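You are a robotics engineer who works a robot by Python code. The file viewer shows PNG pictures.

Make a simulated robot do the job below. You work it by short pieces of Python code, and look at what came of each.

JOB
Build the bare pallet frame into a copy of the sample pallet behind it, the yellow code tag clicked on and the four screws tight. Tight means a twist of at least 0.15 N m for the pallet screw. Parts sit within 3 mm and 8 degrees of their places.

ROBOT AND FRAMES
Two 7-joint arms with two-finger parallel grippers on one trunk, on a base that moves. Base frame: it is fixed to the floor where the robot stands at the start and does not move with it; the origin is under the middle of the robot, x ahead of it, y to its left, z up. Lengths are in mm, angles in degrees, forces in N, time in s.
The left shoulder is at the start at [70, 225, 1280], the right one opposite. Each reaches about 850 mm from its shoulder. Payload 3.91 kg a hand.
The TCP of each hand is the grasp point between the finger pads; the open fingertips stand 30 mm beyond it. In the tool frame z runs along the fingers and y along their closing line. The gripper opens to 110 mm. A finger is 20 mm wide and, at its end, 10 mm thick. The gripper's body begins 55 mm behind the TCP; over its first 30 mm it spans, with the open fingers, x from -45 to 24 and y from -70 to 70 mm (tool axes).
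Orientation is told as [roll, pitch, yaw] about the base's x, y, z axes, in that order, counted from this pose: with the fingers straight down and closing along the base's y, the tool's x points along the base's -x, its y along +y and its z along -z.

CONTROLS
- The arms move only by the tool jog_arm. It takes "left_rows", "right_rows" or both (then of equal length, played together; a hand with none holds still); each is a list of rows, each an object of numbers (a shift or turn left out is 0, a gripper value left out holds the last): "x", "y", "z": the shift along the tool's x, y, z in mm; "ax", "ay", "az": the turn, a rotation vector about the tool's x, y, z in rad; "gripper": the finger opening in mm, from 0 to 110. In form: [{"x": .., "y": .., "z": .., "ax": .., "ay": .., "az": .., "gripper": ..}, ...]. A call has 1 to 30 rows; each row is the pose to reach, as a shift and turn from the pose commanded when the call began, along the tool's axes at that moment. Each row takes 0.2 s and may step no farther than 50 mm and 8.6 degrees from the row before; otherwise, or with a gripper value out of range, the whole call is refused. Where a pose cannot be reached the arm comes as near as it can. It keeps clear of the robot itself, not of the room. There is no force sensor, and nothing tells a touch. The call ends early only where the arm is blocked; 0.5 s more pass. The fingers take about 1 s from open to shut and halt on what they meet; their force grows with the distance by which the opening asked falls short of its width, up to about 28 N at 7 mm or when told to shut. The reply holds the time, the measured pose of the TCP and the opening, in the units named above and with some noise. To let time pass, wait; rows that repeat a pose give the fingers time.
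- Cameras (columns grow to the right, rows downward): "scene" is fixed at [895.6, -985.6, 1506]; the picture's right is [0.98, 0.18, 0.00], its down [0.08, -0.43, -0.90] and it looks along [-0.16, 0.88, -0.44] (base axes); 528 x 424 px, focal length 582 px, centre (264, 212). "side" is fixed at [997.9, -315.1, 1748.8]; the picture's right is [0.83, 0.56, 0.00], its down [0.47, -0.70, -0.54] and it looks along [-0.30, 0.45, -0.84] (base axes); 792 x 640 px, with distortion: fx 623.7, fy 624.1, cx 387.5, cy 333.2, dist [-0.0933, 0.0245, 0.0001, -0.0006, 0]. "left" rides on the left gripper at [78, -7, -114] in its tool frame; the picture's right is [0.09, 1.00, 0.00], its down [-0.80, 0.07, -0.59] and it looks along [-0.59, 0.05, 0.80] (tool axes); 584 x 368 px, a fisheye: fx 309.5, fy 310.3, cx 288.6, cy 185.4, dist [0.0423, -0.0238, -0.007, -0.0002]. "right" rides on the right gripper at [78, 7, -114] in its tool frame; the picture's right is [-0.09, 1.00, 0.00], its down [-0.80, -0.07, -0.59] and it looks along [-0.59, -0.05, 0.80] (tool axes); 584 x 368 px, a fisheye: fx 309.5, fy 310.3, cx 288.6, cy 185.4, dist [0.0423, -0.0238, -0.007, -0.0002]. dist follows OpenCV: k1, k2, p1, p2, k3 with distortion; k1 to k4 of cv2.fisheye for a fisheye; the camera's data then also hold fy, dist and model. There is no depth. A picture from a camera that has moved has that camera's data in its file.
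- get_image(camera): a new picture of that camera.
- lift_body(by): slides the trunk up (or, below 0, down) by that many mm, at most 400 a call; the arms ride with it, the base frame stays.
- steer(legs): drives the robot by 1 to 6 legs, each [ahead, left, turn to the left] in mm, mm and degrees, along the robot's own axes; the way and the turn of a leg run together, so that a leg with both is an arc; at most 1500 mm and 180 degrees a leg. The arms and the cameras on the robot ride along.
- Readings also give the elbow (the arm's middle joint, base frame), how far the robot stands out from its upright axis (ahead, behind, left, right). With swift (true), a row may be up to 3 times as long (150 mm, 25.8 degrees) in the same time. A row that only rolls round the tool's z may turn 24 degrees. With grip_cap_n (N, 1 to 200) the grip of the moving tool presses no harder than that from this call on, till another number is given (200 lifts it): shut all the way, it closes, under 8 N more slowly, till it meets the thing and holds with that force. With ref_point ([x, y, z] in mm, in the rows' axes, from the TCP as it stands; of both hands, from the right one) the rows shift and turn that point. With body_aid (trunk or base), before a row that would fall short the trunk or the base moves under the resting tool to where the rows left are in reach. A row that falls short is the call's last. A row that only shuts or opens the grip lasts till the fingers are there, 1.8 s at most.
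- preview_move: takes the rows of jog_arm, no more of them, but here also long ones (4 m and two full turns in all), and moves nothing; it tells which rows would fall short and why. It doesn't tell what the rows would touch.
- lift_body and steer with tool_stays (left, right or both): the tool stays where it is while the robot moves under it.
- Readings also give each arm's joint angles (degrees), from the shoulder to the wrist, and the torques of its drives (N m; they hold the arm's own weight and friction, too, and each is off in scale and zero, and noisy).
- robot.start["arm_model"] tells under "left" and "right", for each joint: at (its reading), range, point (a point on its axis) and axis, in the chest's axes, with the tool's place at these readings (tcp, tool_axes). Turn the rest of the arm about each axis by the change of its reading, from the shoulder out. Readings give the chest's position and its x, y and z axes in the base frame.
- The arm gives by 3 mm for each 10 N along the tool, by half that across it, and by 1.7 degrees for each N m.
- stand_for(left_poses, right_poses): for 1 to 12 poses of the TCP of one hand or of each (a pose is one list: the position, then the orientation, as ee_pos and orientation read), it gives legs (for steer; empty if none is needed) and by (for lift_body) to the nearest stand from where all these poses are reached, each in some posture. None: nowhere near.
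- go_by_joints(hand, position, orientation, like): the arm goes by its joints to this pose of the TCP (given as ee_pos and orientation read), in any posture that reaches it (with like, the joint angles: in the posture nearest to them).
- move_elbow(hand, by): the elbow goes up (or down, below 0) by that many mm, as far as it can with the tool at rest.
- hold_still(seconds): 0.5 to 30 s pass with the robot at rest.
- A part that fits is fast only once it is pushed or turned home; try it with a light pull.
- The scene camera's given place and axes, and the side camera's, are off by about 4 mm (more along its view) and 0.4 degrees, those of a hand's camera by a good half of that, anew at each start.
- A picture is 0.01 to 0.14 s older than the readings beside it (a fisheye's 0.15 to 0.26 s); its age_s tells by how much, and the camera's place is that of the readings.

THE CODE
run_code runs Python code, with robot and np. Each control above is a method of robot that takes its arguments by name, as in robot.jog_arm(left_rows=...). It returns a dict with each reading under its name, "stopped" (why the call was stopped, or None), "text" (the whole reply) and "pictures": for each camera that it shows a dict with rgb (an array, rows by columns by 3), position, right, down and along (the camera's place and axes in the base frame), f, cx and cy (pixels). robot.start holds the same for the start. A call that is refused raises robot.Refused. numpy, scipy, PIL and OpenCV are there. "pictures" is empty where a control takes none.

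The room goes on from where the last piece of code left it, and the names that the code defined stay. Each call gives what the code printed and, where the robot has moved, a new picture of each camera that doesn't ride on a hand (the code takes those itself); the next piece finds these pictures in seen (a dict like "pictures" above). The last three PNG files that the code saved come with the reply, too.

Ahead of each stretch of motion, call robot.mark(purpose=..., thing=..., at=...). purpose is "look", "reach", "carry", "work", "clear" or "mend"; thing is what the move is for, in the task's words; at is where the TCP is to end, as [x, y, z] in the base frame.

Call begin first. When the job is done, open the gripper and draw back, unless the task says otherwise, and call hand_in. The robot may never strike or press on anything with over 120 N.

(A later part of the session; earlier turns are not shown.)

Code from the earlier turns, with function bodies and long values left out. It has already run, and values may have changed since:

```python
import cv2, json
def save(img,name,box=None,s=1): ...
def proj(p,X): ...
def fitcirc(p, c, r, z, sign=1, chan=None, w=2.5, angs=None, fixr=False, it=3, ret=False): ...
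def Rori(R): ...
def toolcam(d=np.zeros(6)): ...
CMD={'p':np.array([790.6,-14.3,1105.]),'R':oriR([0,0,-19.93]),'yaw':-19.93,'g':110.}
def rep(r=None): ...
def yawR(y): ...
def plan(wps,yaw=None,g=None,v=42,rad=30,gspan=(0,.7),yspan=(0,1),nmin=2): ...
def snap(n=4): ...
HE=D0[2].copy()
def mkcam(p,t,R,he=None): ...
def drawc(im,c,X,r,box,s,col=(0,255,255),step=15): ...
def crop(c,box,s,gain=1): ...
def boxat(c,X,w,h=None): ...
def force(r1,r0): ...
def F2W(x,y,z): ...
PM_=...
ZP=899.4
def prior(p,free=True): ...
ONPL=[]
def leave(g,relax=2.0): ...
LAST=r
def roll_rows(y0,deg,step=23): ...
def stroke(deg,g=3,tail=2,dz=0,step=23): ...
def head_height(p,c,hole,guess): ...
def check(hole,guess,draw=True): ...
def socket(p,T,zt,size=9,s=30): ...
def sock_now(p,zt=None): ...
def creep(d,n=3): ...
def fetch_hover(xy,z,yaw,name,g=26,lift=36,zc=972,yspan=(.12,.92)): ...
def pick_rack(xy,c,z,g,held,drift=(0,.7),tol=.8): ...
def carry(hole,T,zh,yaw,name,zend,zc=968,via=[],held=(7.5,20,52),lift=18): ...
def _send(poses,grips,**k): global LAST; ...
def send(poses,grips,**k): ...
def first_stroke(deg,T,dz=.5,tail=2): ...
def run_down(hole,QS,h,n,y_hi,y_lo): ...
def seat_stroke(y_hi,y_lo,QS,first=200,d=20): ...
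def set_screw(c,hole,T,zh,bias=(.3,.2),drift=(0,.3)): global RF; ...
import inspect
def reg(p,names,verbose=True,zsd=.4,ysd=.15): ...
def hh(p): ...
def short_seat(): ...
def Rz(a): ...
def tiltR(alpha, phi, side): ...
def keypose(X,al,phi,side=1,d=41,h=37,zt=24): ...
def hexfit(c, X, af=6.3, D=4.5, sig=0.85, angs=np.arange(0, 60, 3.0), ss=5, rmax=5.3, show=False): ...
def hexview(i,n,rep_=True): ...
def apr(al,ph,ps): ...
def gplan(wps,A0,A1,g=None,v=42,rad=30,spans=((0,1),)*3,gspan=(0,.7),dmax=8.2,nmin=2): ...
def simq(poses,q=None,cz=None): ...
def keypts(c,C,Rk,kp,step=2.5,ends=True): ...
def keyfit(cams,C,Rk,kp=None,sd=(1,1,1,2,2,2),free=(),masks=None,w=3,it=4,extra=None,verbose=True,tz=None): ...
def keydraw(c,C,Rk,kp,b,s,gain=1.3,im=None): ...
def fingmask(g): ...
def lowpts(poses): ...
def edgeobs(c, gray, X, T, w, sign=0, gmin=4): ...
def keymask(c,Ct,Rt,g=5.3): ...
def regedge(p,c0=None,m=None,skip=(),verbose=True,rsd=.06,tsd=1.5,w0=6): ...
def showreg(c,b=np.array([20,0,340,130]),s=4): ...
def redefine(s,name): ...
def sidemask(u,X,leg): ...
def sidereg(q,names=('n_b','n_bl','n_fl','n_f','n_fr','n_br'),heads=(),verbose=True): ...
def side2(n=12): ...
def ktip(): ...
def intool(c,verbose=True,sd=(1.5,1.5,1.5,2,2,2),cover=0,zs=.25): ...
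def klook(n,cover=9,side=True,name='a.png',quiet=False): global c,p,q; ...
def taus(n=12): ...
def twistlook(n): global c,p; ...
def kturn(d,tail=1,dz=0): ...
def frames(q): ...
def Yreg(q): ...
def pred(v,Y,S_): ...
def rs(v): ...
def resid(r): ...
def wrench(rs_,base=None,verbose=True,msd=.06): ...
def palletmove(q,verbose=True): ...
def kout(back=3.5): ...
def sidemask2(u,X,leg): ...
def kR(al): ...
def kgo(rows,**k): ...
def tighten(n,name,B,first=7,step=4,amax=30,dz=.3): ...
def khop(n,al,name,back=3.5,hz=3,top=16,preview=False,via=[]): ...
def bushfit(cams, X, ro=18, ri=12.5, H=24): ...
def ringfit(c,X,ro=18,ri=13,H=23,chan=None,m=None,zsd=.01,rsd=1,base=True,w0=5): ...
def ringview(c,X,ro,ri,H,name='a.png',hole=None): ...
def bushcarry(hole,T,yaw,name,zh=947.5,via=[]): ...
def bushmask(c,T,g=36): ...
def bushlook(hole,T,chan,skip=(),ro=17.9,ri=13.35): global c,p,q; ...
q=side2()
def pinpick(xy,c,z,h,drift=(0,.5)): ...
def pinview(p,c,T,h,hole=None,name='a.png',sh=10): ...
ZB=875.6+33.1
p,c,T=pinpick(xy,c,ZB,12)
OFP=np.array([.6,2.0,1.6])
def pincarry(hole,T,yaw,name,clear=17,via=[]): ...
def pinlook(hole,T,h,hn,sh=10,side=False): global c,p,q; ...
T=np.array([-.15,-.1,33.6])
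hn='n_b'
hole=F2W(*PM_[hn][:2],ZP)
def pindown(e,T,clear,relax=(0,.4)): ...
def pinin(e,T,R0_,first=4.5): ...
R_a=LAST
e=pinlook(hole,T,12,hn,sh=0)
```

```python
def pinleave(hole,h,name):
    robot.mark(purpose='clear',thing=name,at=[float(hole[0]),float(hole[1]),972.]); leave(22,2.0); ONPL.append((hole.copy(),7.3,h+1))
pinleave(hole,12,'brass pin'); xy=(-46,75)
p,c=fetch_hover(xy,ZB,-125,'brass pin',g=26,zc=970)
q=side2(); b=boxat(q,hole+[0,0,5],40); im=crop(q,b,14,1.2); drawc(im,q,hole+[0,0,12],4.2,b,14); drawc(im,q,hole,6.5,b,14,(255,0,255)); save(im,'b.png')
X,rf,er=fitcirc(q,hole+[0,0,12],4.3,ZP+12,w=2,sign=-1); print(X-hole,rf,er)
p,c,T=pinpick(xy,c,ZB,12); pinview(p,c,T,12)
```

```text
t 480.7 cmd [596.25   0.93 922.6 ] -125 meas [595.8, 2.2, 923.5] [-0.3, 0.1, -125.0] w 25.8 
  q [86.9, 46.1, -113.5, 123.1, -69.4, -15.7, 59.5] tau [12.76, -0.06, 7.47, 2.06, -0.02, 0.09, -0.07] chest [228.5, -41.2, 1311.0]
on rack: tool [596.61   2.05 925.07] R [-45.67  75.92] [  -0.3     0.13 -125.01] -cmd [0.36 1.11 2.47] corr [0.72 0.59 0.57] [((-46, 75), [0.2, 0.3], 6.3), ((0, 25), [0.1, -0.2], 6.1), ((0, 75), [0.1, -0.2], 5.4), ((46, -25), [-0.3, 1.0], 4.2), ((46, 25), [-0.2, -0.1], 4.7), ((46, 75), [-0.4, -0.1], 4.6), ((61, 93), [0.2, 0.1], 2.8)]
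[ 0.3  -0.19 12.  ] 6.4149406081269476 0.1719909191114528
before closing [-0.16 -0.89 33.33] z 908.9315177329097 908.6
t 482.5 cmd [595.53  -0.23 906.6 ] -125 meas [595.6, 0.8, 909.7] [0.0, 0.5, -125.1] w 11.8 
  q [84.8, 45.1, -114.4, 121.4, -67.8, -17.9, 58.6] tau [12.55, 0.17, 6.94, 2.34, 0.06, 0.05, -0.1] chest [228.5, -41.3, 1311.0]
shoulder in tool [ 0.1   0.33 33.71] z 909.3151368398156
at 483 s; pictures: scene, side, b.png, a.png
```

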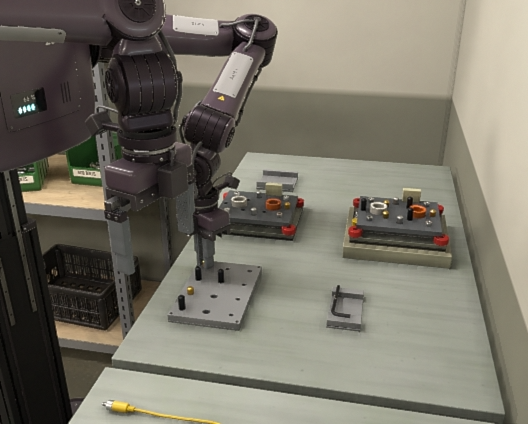

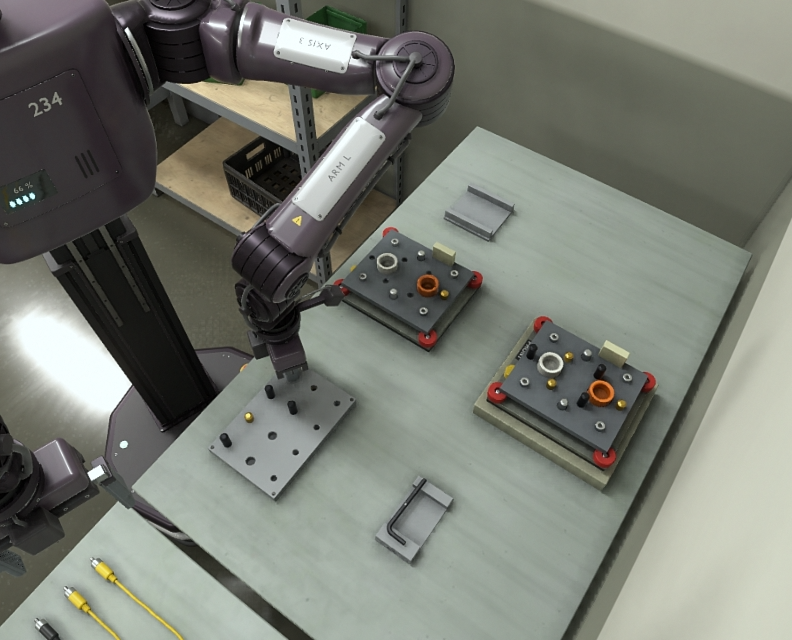

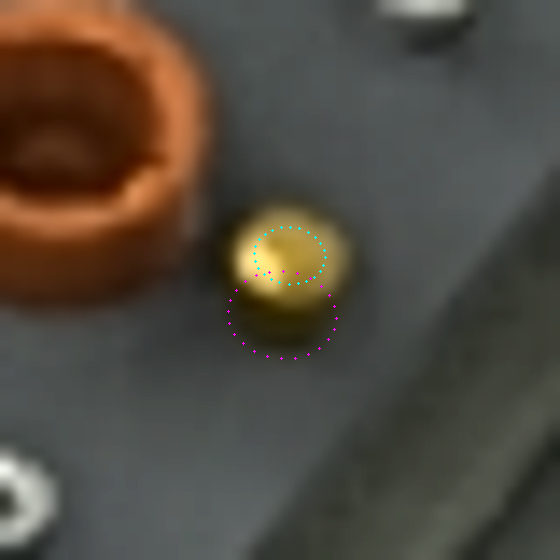

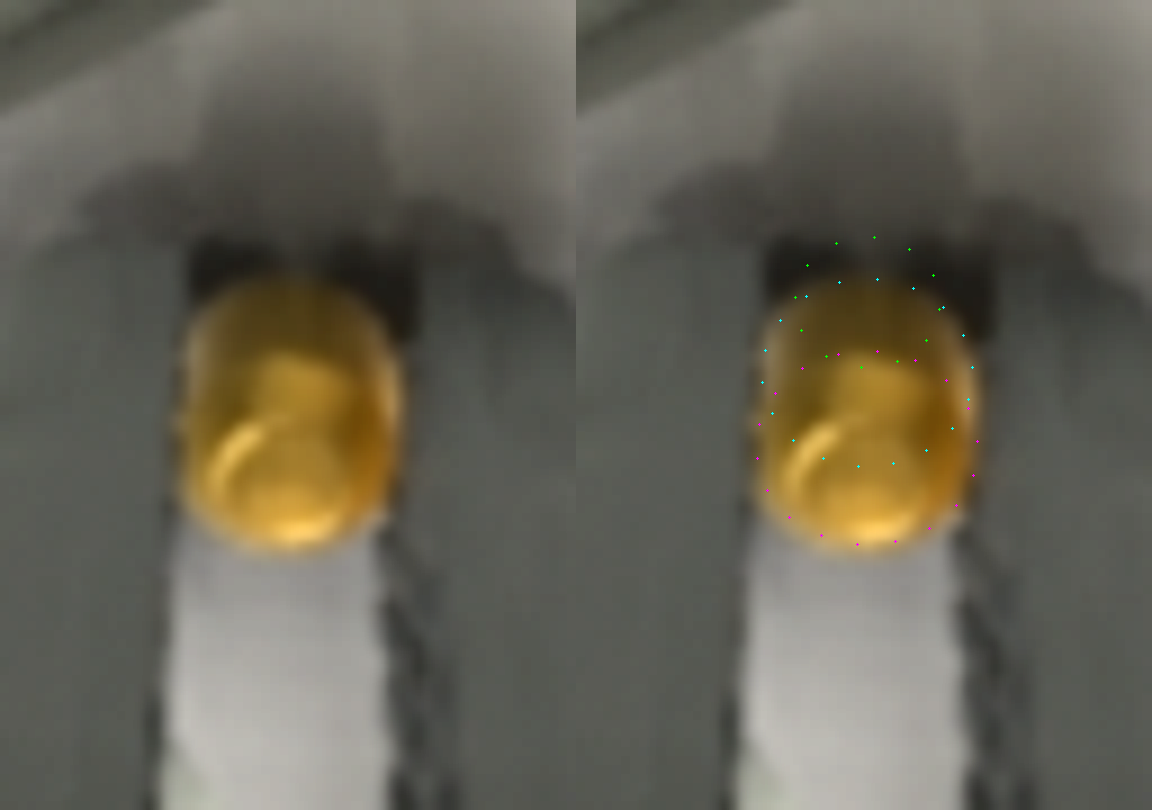

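```python
T=np.array([.2,.05,33.8]); hn='n_fl'; hole=F2W(*PM_[hn][:2],ZP)
pincarry(hole,T,-121,'brass pin',clear=15); RF=LAST; e=pinlook(hole,T,12,hn,sh=9)
assert np.abs(e[:2]).max()<2.5
pindown(e,T,10.3); R_a=LAST; e=pinlook(hole,T,12,hn,sh=9)
```

```text
t 486.3 cmd [628.23 279.62 946.6 ] -121 meas [627.6, 278.9, 947.8] [-0.1, -0.1, -121.3] w 11.7 
  q [88.5, 104.7, -110.0, 122.1, -71.2, -10.9, 4.2] tau [3.17, 0.09, 7.43, 1.62, 0.11, -0.17, -0.1] chest [225.1, -39.0, 1311.6]
reg: tool [628.71 282.17 947.64] -cmd [0.47 2.55 1.04] corr [ 0.36  0.84 -0.27 -0.09 -0.01  0.04] sd [0.07 0.08 0.11] [('n_br', 30, 0.1, 0.24), ('n_bl', 24, -0.25, 0.49), ('BL', 36, -0.04, 0.08), ('BR', 36, -0.09, 0.09), ('FL', 36, 0.42, 0.16)]
foot - hole [-0.18  0.46  5.43] [  -0.     -0.14 -121.2 ]
reg: tool [628.67 281.93 943.87] -cmd [0.26 2.37 1.4 ] corr [ 0.23 -0.05 -0.2  -0.14 -0.02  0.04] sd [0.07 0.08 0.11] [('n_br', 30, 0.13, 0.43), ('n_bl', 25, -0.11, 0.33), ('BL', 36, -0.05, 0.09), ('BR', 36, -0.08, 0.1), ('FL', 36, 0.39, 0.12)]
foot - hole [-0.27  0.21  1.67] [  -0.06   -0.19 -121.22]
at 487 s; pictures: scene, side, a.png
```

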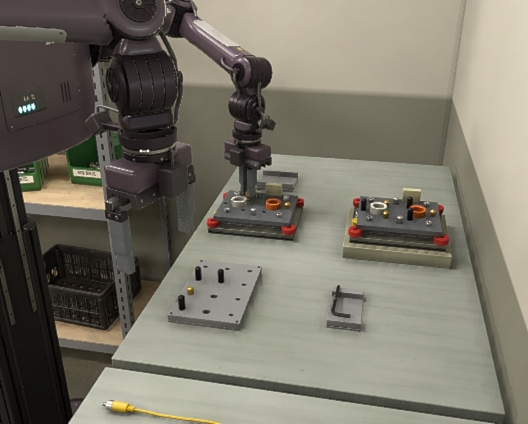

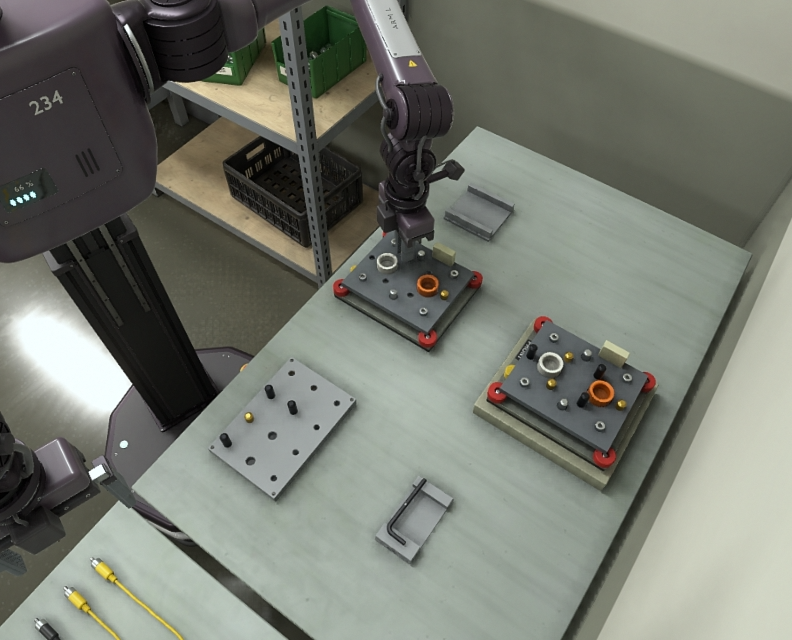

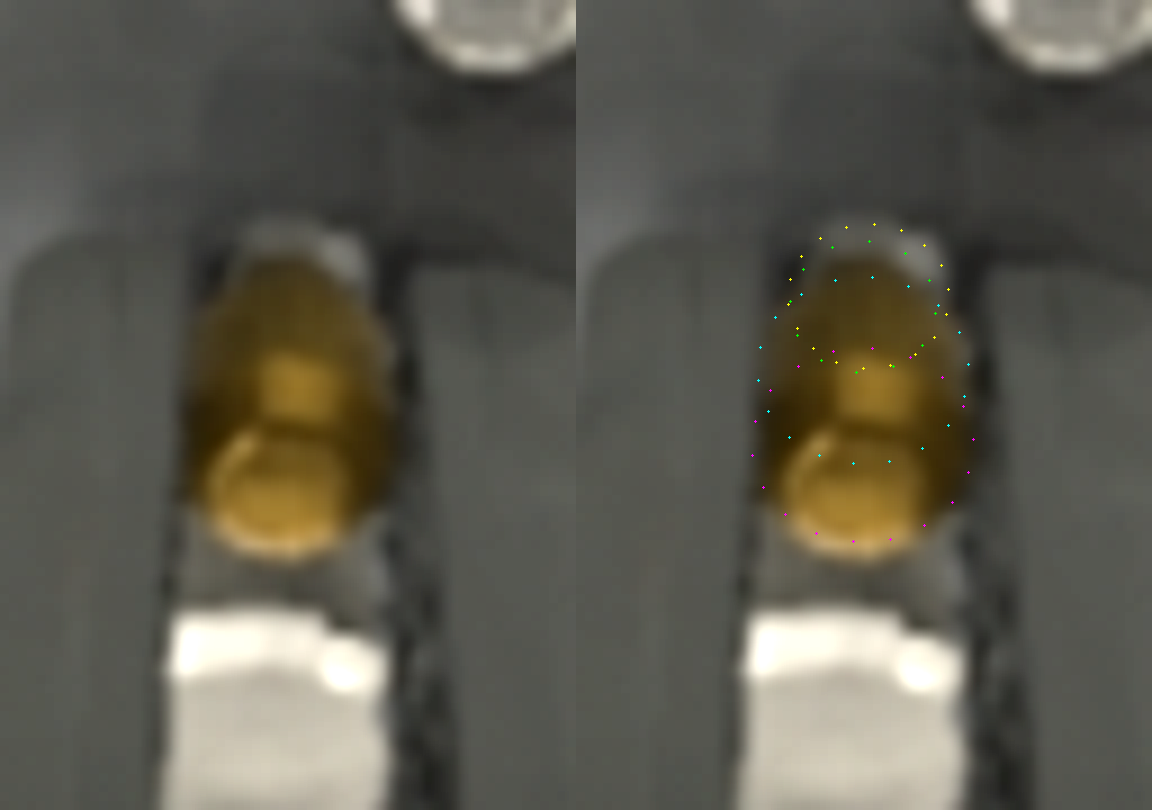

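```python
redefine(inspect.getsource(pinin).replace("zo-1.2","zo-.4"),'pinin')
ok=pinin(np.array([-.4,.25,0]),T,R_a,first=5.); e=pinlook(hole,T,12,hn,sh=0)
assert ok and e[2]<1.8
pinleave(hole,12,'brass pin'); xy=(-46,-25)
p,c=fetch_hover(xy,ZB,-90,'brass pin',g=26,zc=970)
p,c,T=pinpick(xy,c,ZB,12); pinview(p,c,T,12,name='b.png')
```

```text
half way: F [ 1.41 -0.07 -2.63] z lag 1.0
t 489.6 cmd [628.82 279.31 931.4 ] -121 meas [627.5, 280.7, 933.8] [-0.1, -0.1, -121.3] w 11.7 
  q [87.1, 103.3, -111.8, 120.5, -68.0, -11.6, 3.5] tau [3.59, 0.33, 6.96, 0.89, 0.13, -0.09, -0.1] chest [224.7, -39.2, 1311.6]
F [ 1.77  0.3  -3.95]
reg: tool [628.96 281.55 933.7 ] -cmd [0.14 2.23 2.3 ] corr [ 0.33 -0.26  0.41 -0.13 -0.02  0.02] sd [0.07 0.07 0.1 ] [('n_br', 30, 0.26, 0.46), ('n_bl', 20, -0.35, 0.36), ('BL', 36, -0.04, 0.13), ('BR', 24, -0.1, 0.1), ('FL', 36, 0.43, 0.13)]
foot - hole [ 0.06 -0.18  0.5 ] [  -0.01   -0.21 -121.24]
t 494.3 cmd [593.9  -99.04 922.6 ] -90 meas [593.7, -97.0, 925.4] [0.3, 0.3, -90.1] w 25.9 
  q [88.8, 24.6, -113.5, 111.0, -68.2, -9.9, 104.6] tau [14.41, 0.35, 7.78, 0.86, 0.2, -0.17, -0.17] chest [227.4, -42.8, 1313.5]
on rack: tool [594.11 -98.28 926.17] R [-45.8  -24.44] [  0.31   0.3  -90.1 ] -cmd [0.21 0.76 3.57] corr [ 0.17 -0.13  1.01] [((-46, -75), [0.1, -0.2], 6.2), ((-46, -25), [0.4, 0.5], 6.6), ((0, -25), [-0.1, -0.1], 7.0), ((0, 25), [0.3, 0.1], 6.3), ((46, -25), [-0.5, -0.2], 4.5), ((46, 25), [-0.6, -0.0], 4.4)]
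before closing [-0.03 -0.88 34.12] z 909.7305820024083 908.4
t 496.2 cmd [ 593.25 -100.09  906.6 ] -90 meas [592.9, -99.1, 908.8] [0.2, 0.4, -90.1] w 11.6 
  q [86.8, 23.7, -114.4, 108.9, -66.8, -11.3, 103.5] tau [14.13, -0.51, 7.7, 1.04, 0.33, 0.05, -0.12] chest [227.2, -42.6, 1313.6]
shoulder in tool [-0.01 -0.51 34.05] z 909.6565816541848
at 496 s; pictures: scene, side, a.png, b.png
```

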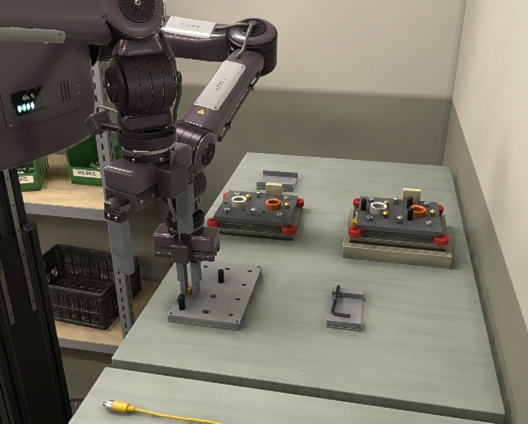

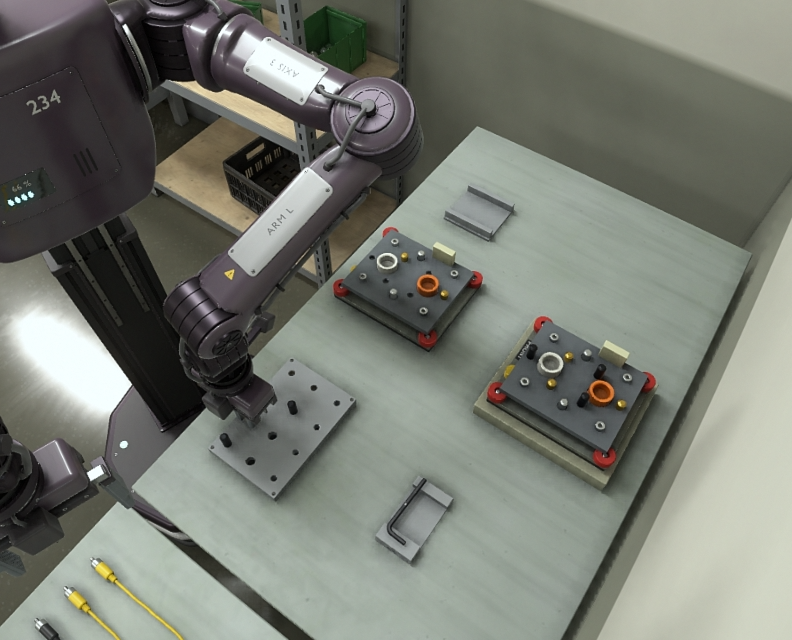

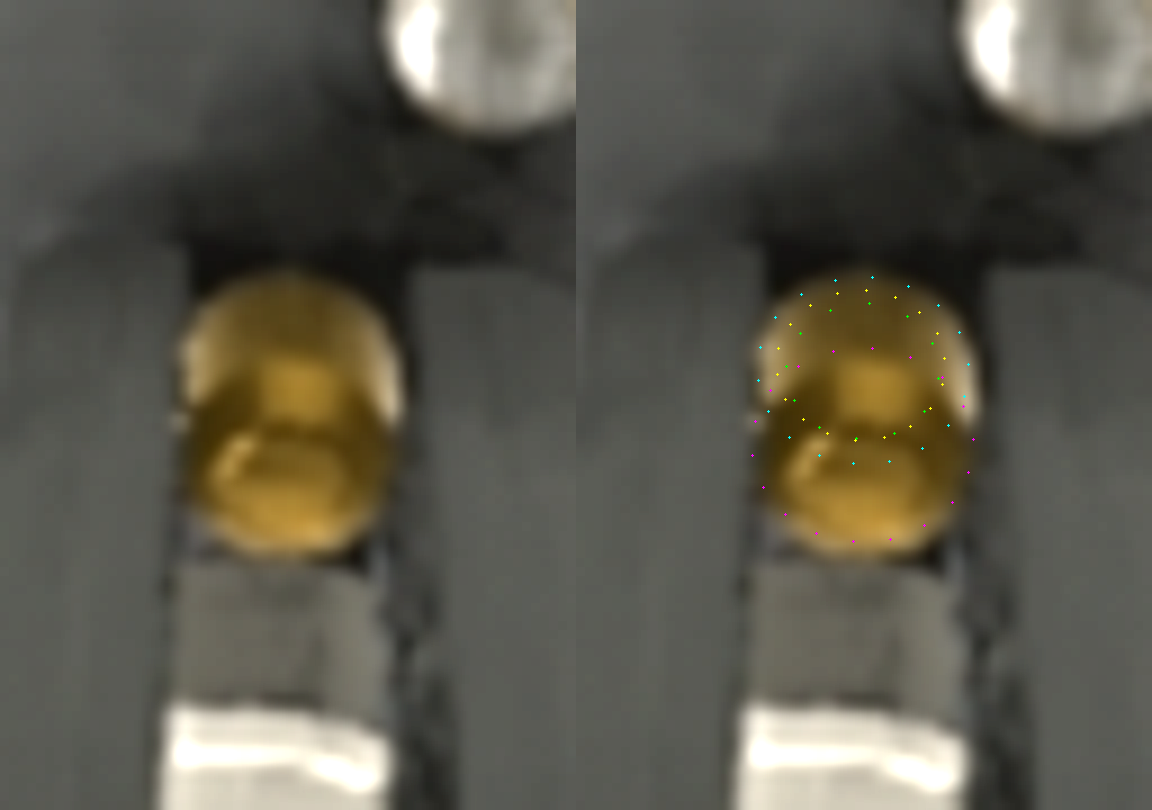

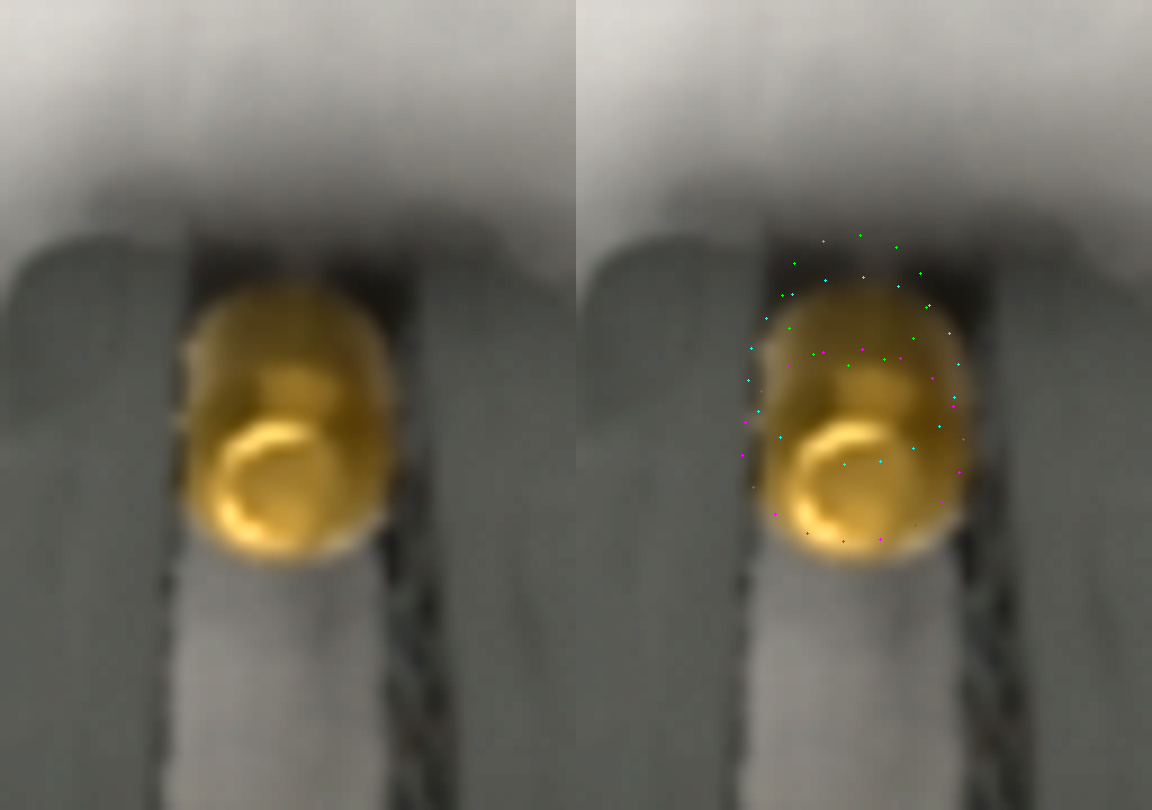

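```python
T=np.array([-.2,0,34.0]); hn='n_fr'; hole=F2W(*PM_[hn][:2],ZP)
pincarry(hole,T,-61,'brass pin',clear=15); RF=LAST; e=pinlook(hole,T,12,hn,sh=9)
assert np.abs(e[:2]).max()<2.5
pindown(e,T,10.3); R_a=LAST; e=pinlook(hole,T,12,hn,sh=9)
```

```text
t 500.3 cmd [627.06 222.8  946.8 ] -61 meas [625.9, 224.1, 948.7] [0.1, 0.3, -60.9] w 11.6 
  q [99.6, 96.3, -121.5, 125.9, -72.6, -13.8, 76.8] tau [4.77, -1.5, 7.07, 2.08, 0.1, -0.21, -0.09] chest [226.1, -39.2, 1313.3]
reg: tool [627.55 225.19 947.96] -cmd [0.5  2.4  1.16] corr [ 0.51  0.15 -0.3   0.07  0.04 -0.05] sd [0.08 0.11 0.14] [('n_f', 28, -0.31, 0.38), ('n_br', 29, 0.2, 0.41), ('n_bl', 28, -0.04, 0.53), ('BL', 36, -0.1, 0.26), ('FR', 36, 0.1, 0.09)]
foot - hole [-0.17  0.69  5.56] [  0.11   0.39 -60.95]
reg: tool [626.71 225.05 944.01] -cmd [-0.52  2.54  1.47] corr [-0.61  0.41 -0.15  0.21  0.04 -0.11] sd [0.08 0.16 0.17] [('n_f', 28, -0.11, 0.29), ('n_br', 30, 0.1, 0.57), ('n_bl', 29, -0.03, 0.57), ('BL', 36, -0.11, 0.13), ('FR', 36, 0.14, 0.13)]
foot - hole [-1.04  0.63  1.61] [  0.14   0.5  -61.02]
at 501 s; pictures: scene, side, a.png
```

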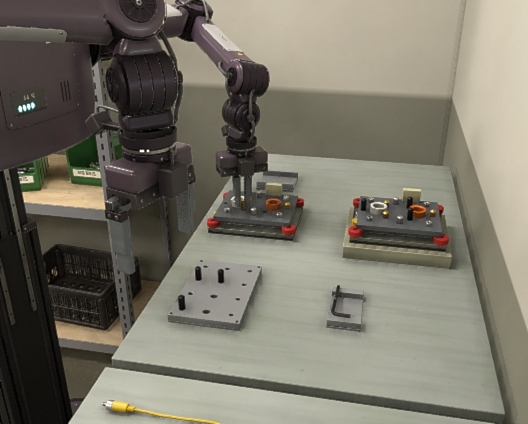

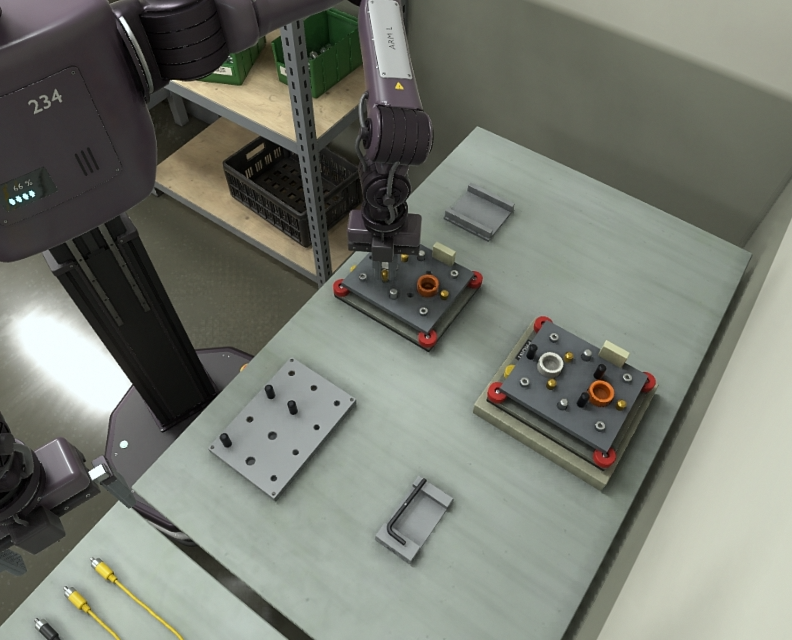

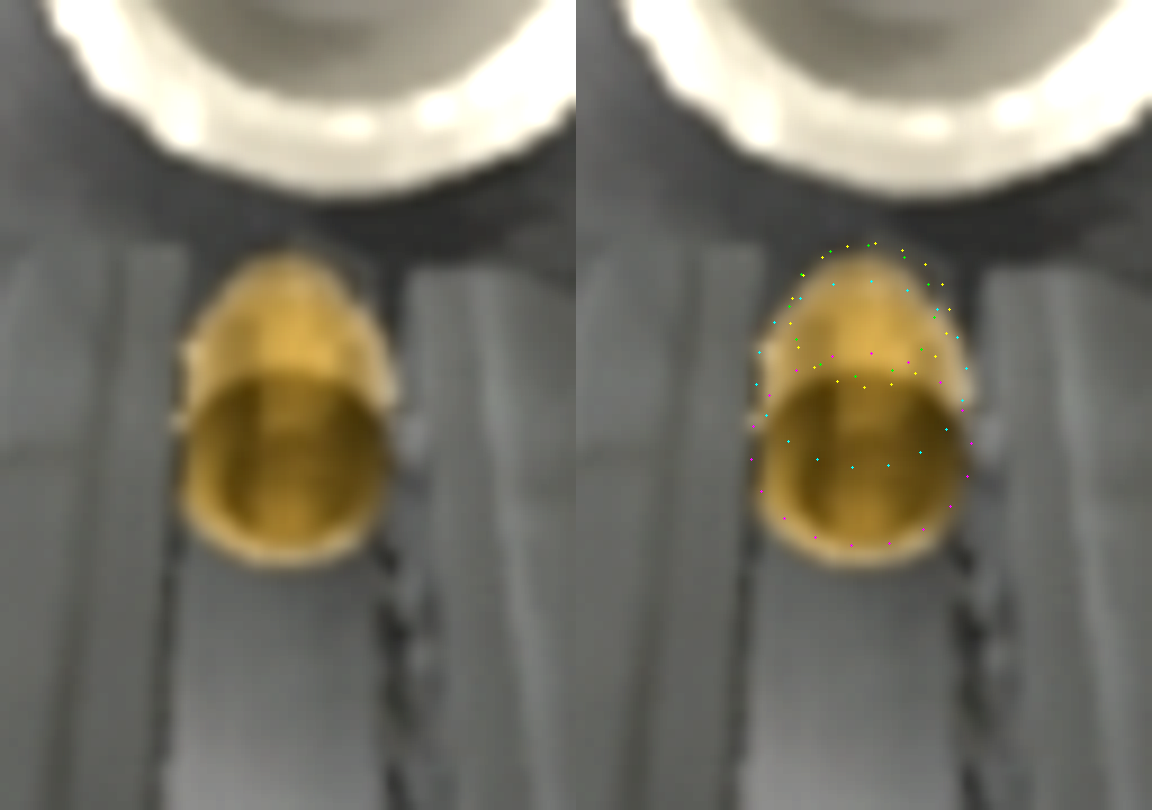

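```python
redefine(inspect.getsource(pinin).replace("send([(q0+d+[0,0,-z],CMD['R']) for z in(.2,1.7,3.2,first,first)],[4]*5)","zs=([0] if np.linalg.norm(d)>.7 else [])+[.3,1.7,3.2,first,first]; send([(q0+d+[0,0,-z],CMD['R']) for z in zs],[4]*len(zs))"),'pinin')
ok=pinin(np.array([-.9,.65,0]),T,R_a,first=5.); e=pinlook(hole,T,12,hn,sh=0)
assert ok and e[2]<1.8
pinleave(hole,12,'brass pin'); xy=(0,25); ZK=875.6+44.5
p,c=fetch_hover(xy,ZK,-80,'black pin',g=26,zc=970)
p,c,T=pinpick(xy,c,ZK,26); pinview(p,c,T,26,name='b.png')
```

```text
half way: F [-0.08  0.34 -1.81] z lag 1.5
t 503.5 cmd [628.13 221.85 931.53] -61 meas [628.2, 221.8, 934.3] [0.2, 0.4, -60.9] w 11.6 
  q [97.7, 94.5, -122.9, 124.4, -69.3, -14.9, 76.3] tau [4.68, -1.73, 5.89, 2.37, 0.73, 0.6, -0.15] chest [225.6, -38.8, 1313.4]
F [ 0.17 -3.39 -6.41]
reg: tool [628.38 224.2  933.75] -cmd [0.25 2.35 2.21] corr [-0.39  0.55 -0.07  0.19  0.02 -0.1 ] sd [0.06 0.13 0.15] [('n_f', 28, -0.16, 0.35), ('n_br', 29, -0.02, 0.57), ('n_bl', 30, 0.13, 0.53), ('BL', 36, -0.08, 0.11), ('FR', 36, 0.07, 0.13)]
foot - hole [ 0.71 -0.21  0.35] [  0.29   0.57 -60.99]
t 507.8 cmd [641.06 -50.13 934.  ] -80 meas [639.9, -48.7, 934.8] [0.0, 0.1, -80.0] w 25.8 
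  q [91.4, 36.6, -113.0, 112.4, -69.0, -7.4, 104.2] tau [14.96, -0.24, 8.2, 0.32, 0.0, 0.04, -0.16] chest [226.9, -41.7, 1306.9]
on rack: tool [640.38 -48.97 935.83] R [-0.7  25.95] [  0.02   0.11 -79.99] -cmd [-0.68  1.17  1.83] corr [0.17 0.31 0.17] [((-46, 25), [0.1, -0.0], 6.2), ((-46, 75), [0.3, 0.1], 5.6), ((0, 25), [0.2, -0.1], 6.5), ((0, 75), [-0.3, 0.1], 5.3), ((46, 25), [-0.3, -0.2], 4.5), ((46, 75), [-0.5, 0.3], 4.5), ((61, 93), [0.3, -0.1], 2.7)]
before closing [ 0.83 -0.12 44.97] z 920.5712589785123 920.2
t 509.7 cmd [641.89 -51.58 918.  ] -80 meas [641.0, -50.7, 918.4] [0.0, 0.1, -79.9] w 12.0 
  q [89.5, 35.8, -113.8, 110.3, -67.5, -8.7, 102.9] tau [14.8, 0.24, 8.12, 1.01, 0.06, -0.01, -0.12] chest [227.0, -41.8, 1306.9]
shoulder in tool [ 0.31 -0.84 44.21] z 919.8182745173209
at 510 s; pictures: scene, side, a.png, b.png
```

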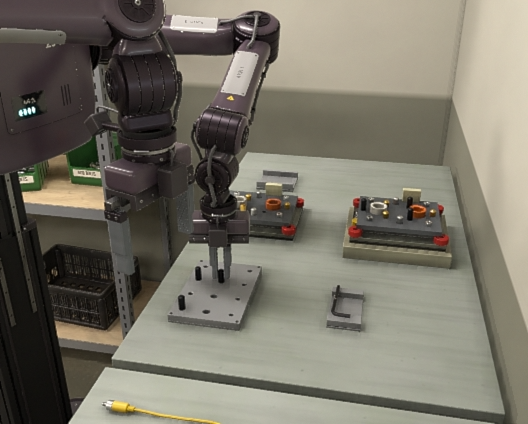

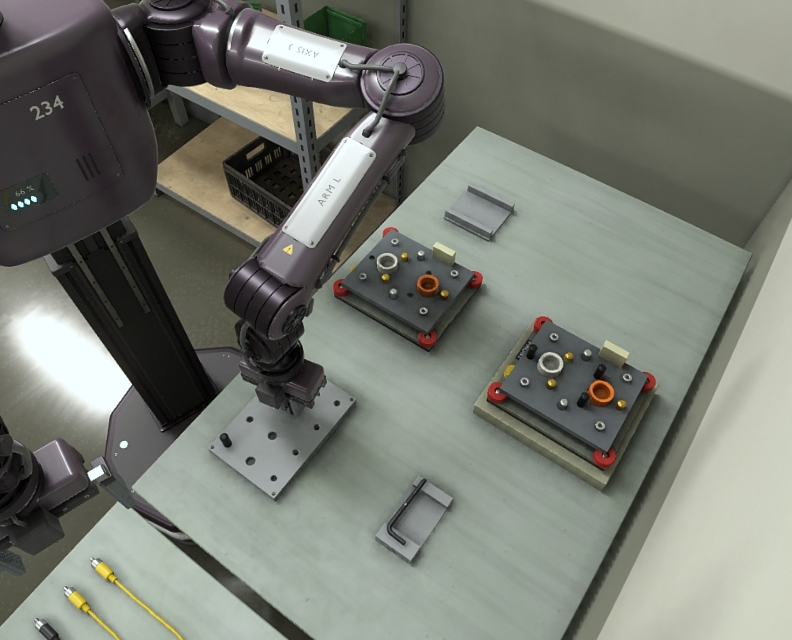

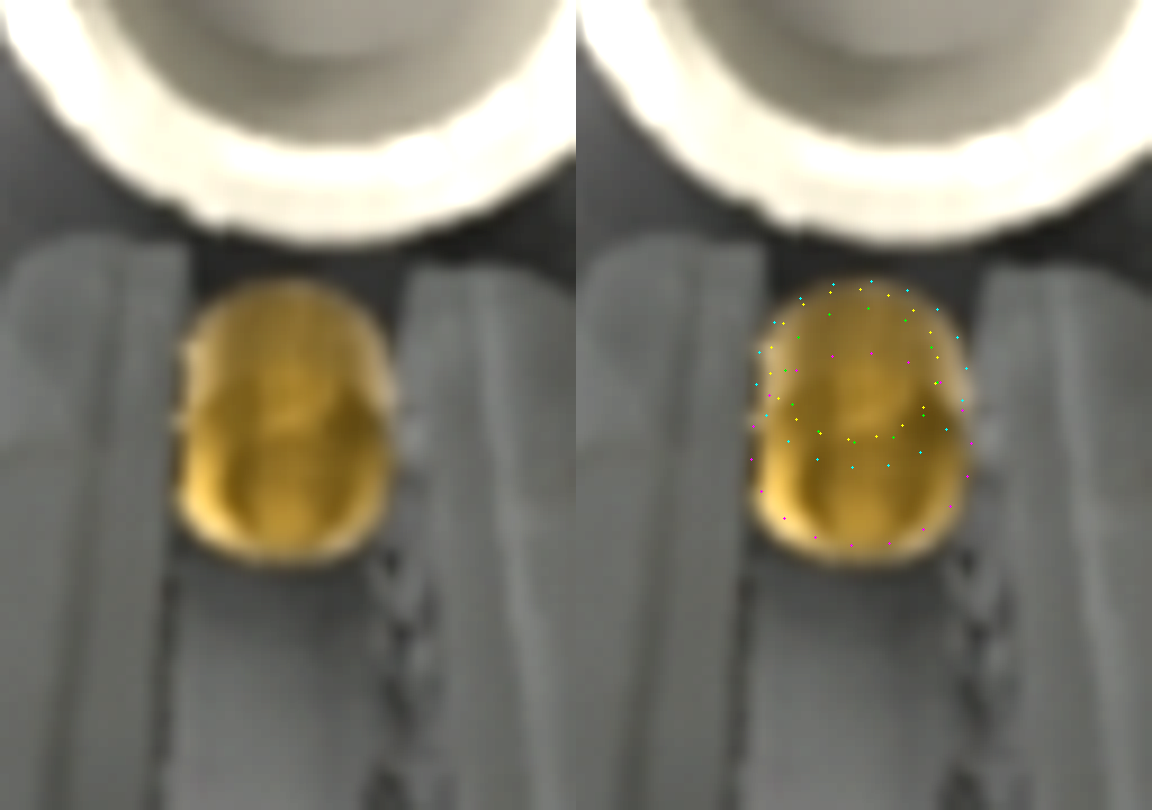

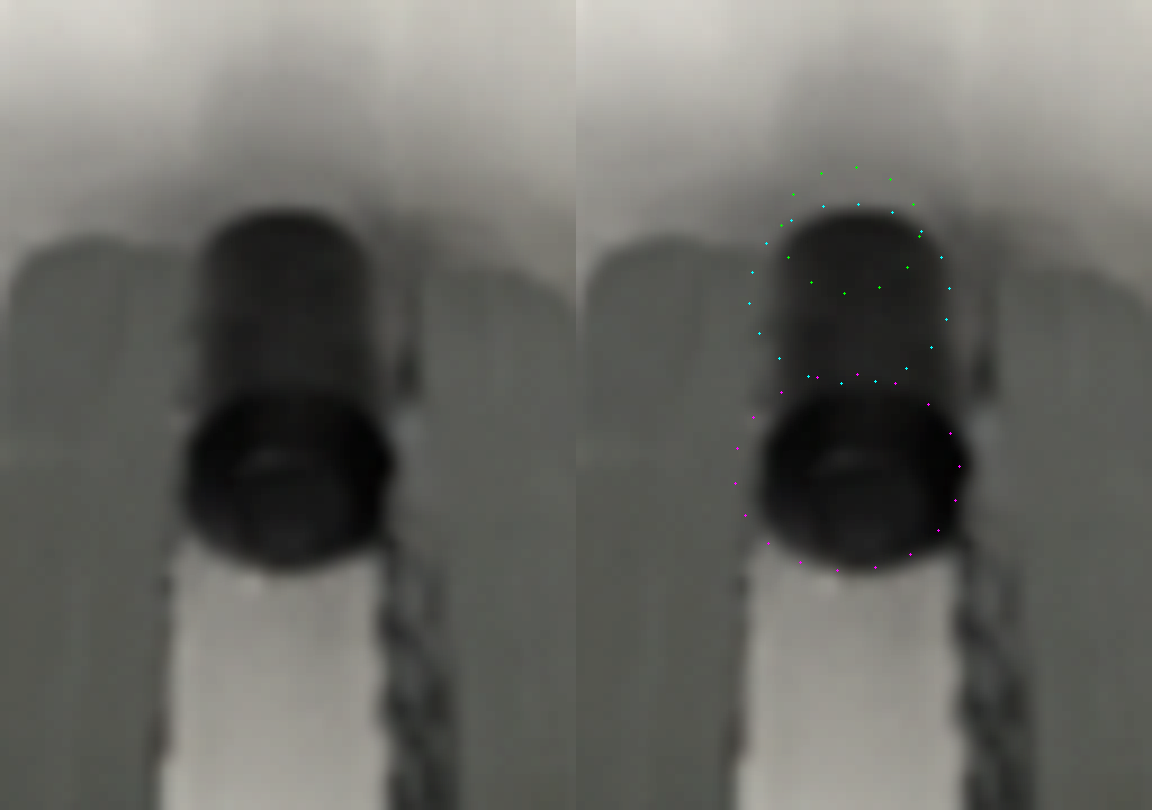

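```python
T=np.array([.3,-.05,44.3]); hn='n_bl'; hole=F2W(*PM_[hn][:2],ZP)
pincarry(hole,T,-61,'black pin',clear=15); RF=LAST; e=pinlook(hole,T,26,hn,sh=9)
assert np.abs(e[:2]).max()<2.5
import shutil; shutil.copy('a.png','b.png')
pindown(e,T,10.3); R_a=LAST; e=pinlook(hole,T,26,hn,sh=9)
```

```text
t 513.5 cmd [679.56 278.44 957.1 ] -61 meas [678.1, 280.3, 959.0] [0.3, 0.2, -61.3] w 12.1 
  q [101.2, 97.7, -116.8, 113.6, -76.0, -8.0, 63.9] tau [5.36, -2.12, 8.19, 1.02, 0.14, -0.13, -0.08] chest [226.1, -39.0, 1308.4]
reg: tool [680.18 281.85 958.14] -cmd [0.62 3.42 1.04] corr [ 0.32  1.12 -0.47  0.04 -0.01  0.02] sd [0.08 0.09 0.11] [('n_f', 30, -0.2, 0.44), ('BL', 35, -0.16, 0.16), ('FL', 36, 0.3, 0.09), ('FR', 36, 0.04, 0.22)]
foot - hole [0.2  1.7  5.44] [  0.31   0.18 -61.22]
reg: tool [678.88 278.92 954.93] -cmd [-0.48  1.79  1.97] corr [-0.18 -0.01 -0.16  0.04 -0.01  0.06] sd [0.08 0.08 0.11] [('n_f', 30, -0.24, 0.25), ('BL', 35, -0.07, 0.13), ('FL', 36, 0.31, 0.09), ('FR', 36, 0.04, 0.25)]
foot - hole [-1.12 -1.21  2.23] [  0.3    0.21 -61.23]
at 514 s; pictures: scene, side, b.png, a.png
```

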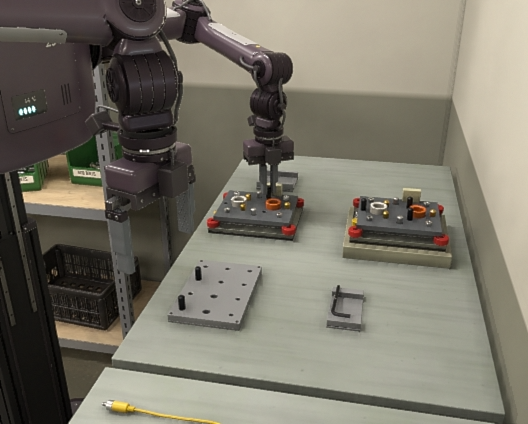

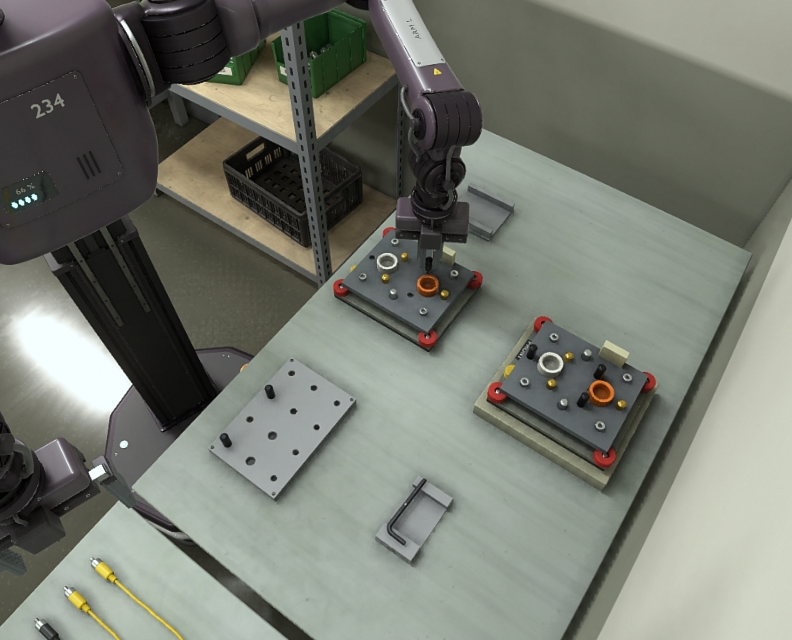

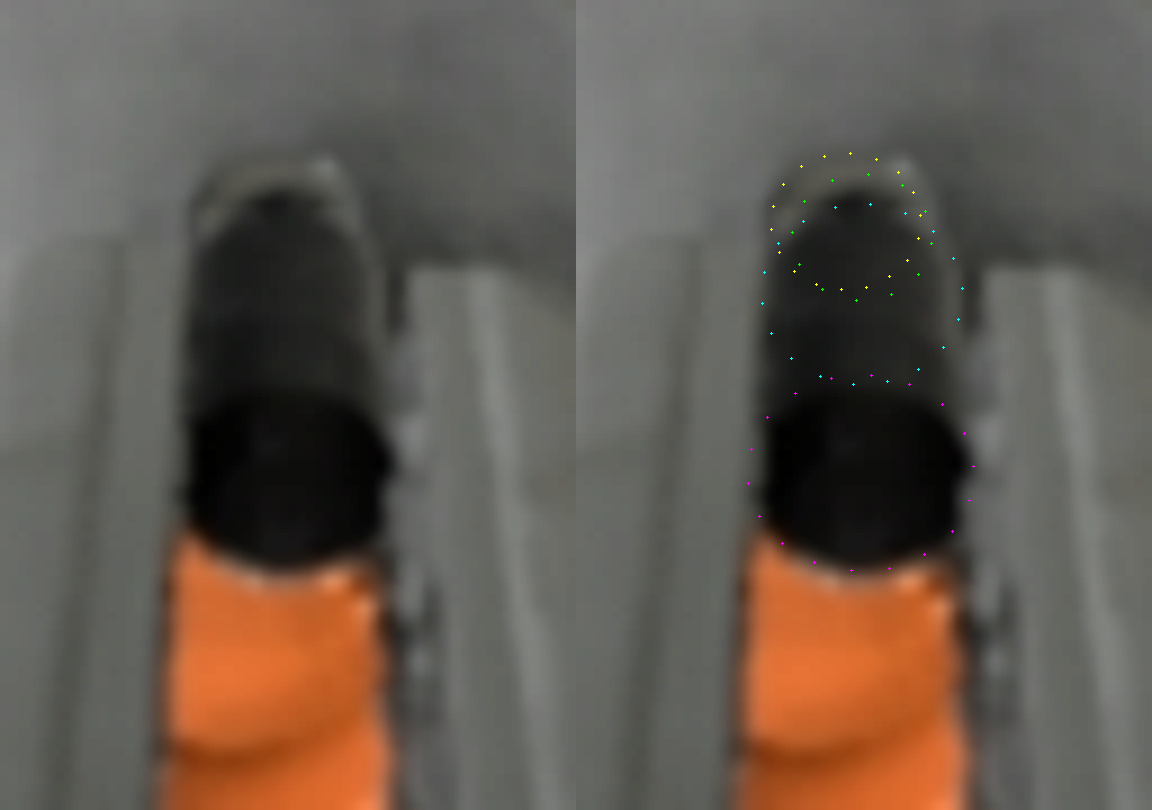

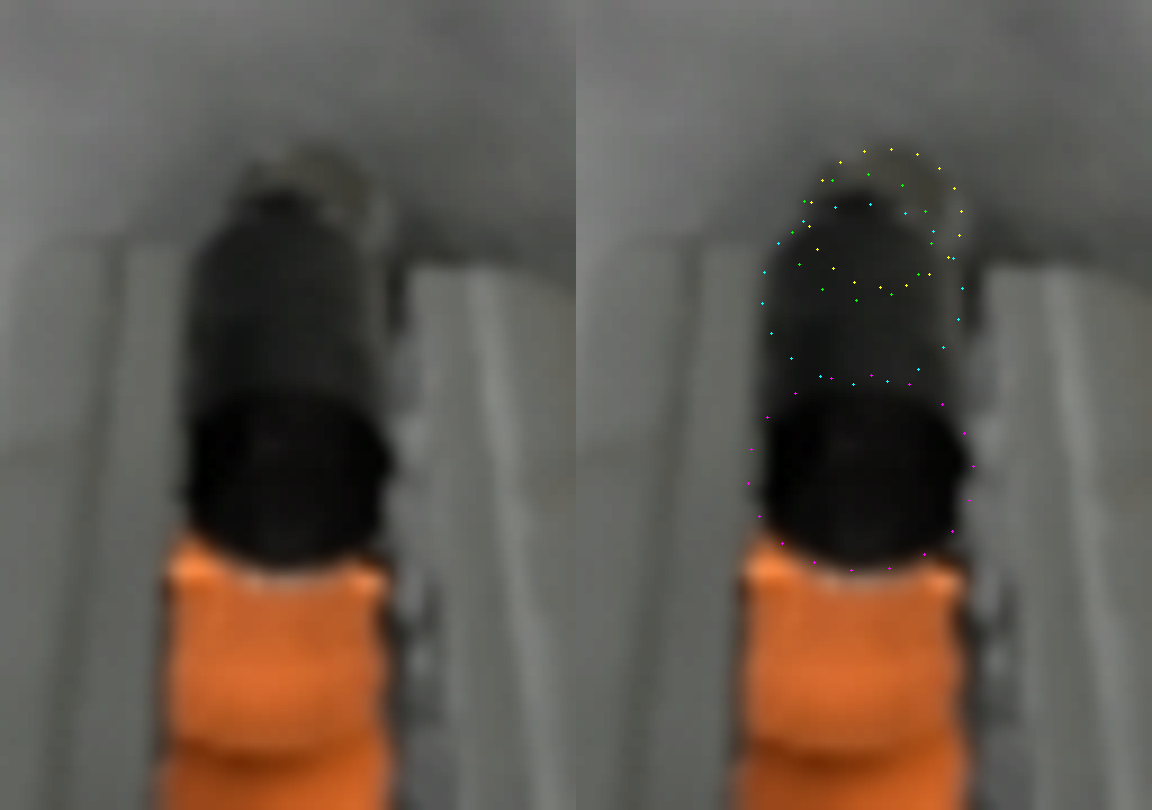

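```python
T=np.array([.3,-.4,44.3]); q0=CMD['p'].copy(); d=np.array([1.4,1.3,-.7]); send([(q0+d,CMD['R'])]*4,[4]*4); R_a=LAST; e=pinlook(hole,T,26,hn,sh=9)
```

```text
reg: tool [680.36 280.74 953.53] -cmd [-0.39  2.31  1.27] corr [-0.4   0.31 -0.49  0.06 -0.02  0.02] sd [0.08 0.08 0.11] [('n_f', 29, -0.25, 0.3), ('BL', 35, -0.07, 0.15), ('FL', 36, 0.35, 0.08), ('FR', 36, 0.07, 0.17)]
foot - hole [0.09 0.45 0.83] [  0.34   0.2  -61.22]
at 515 s; pictures: scene, side, a.png
```

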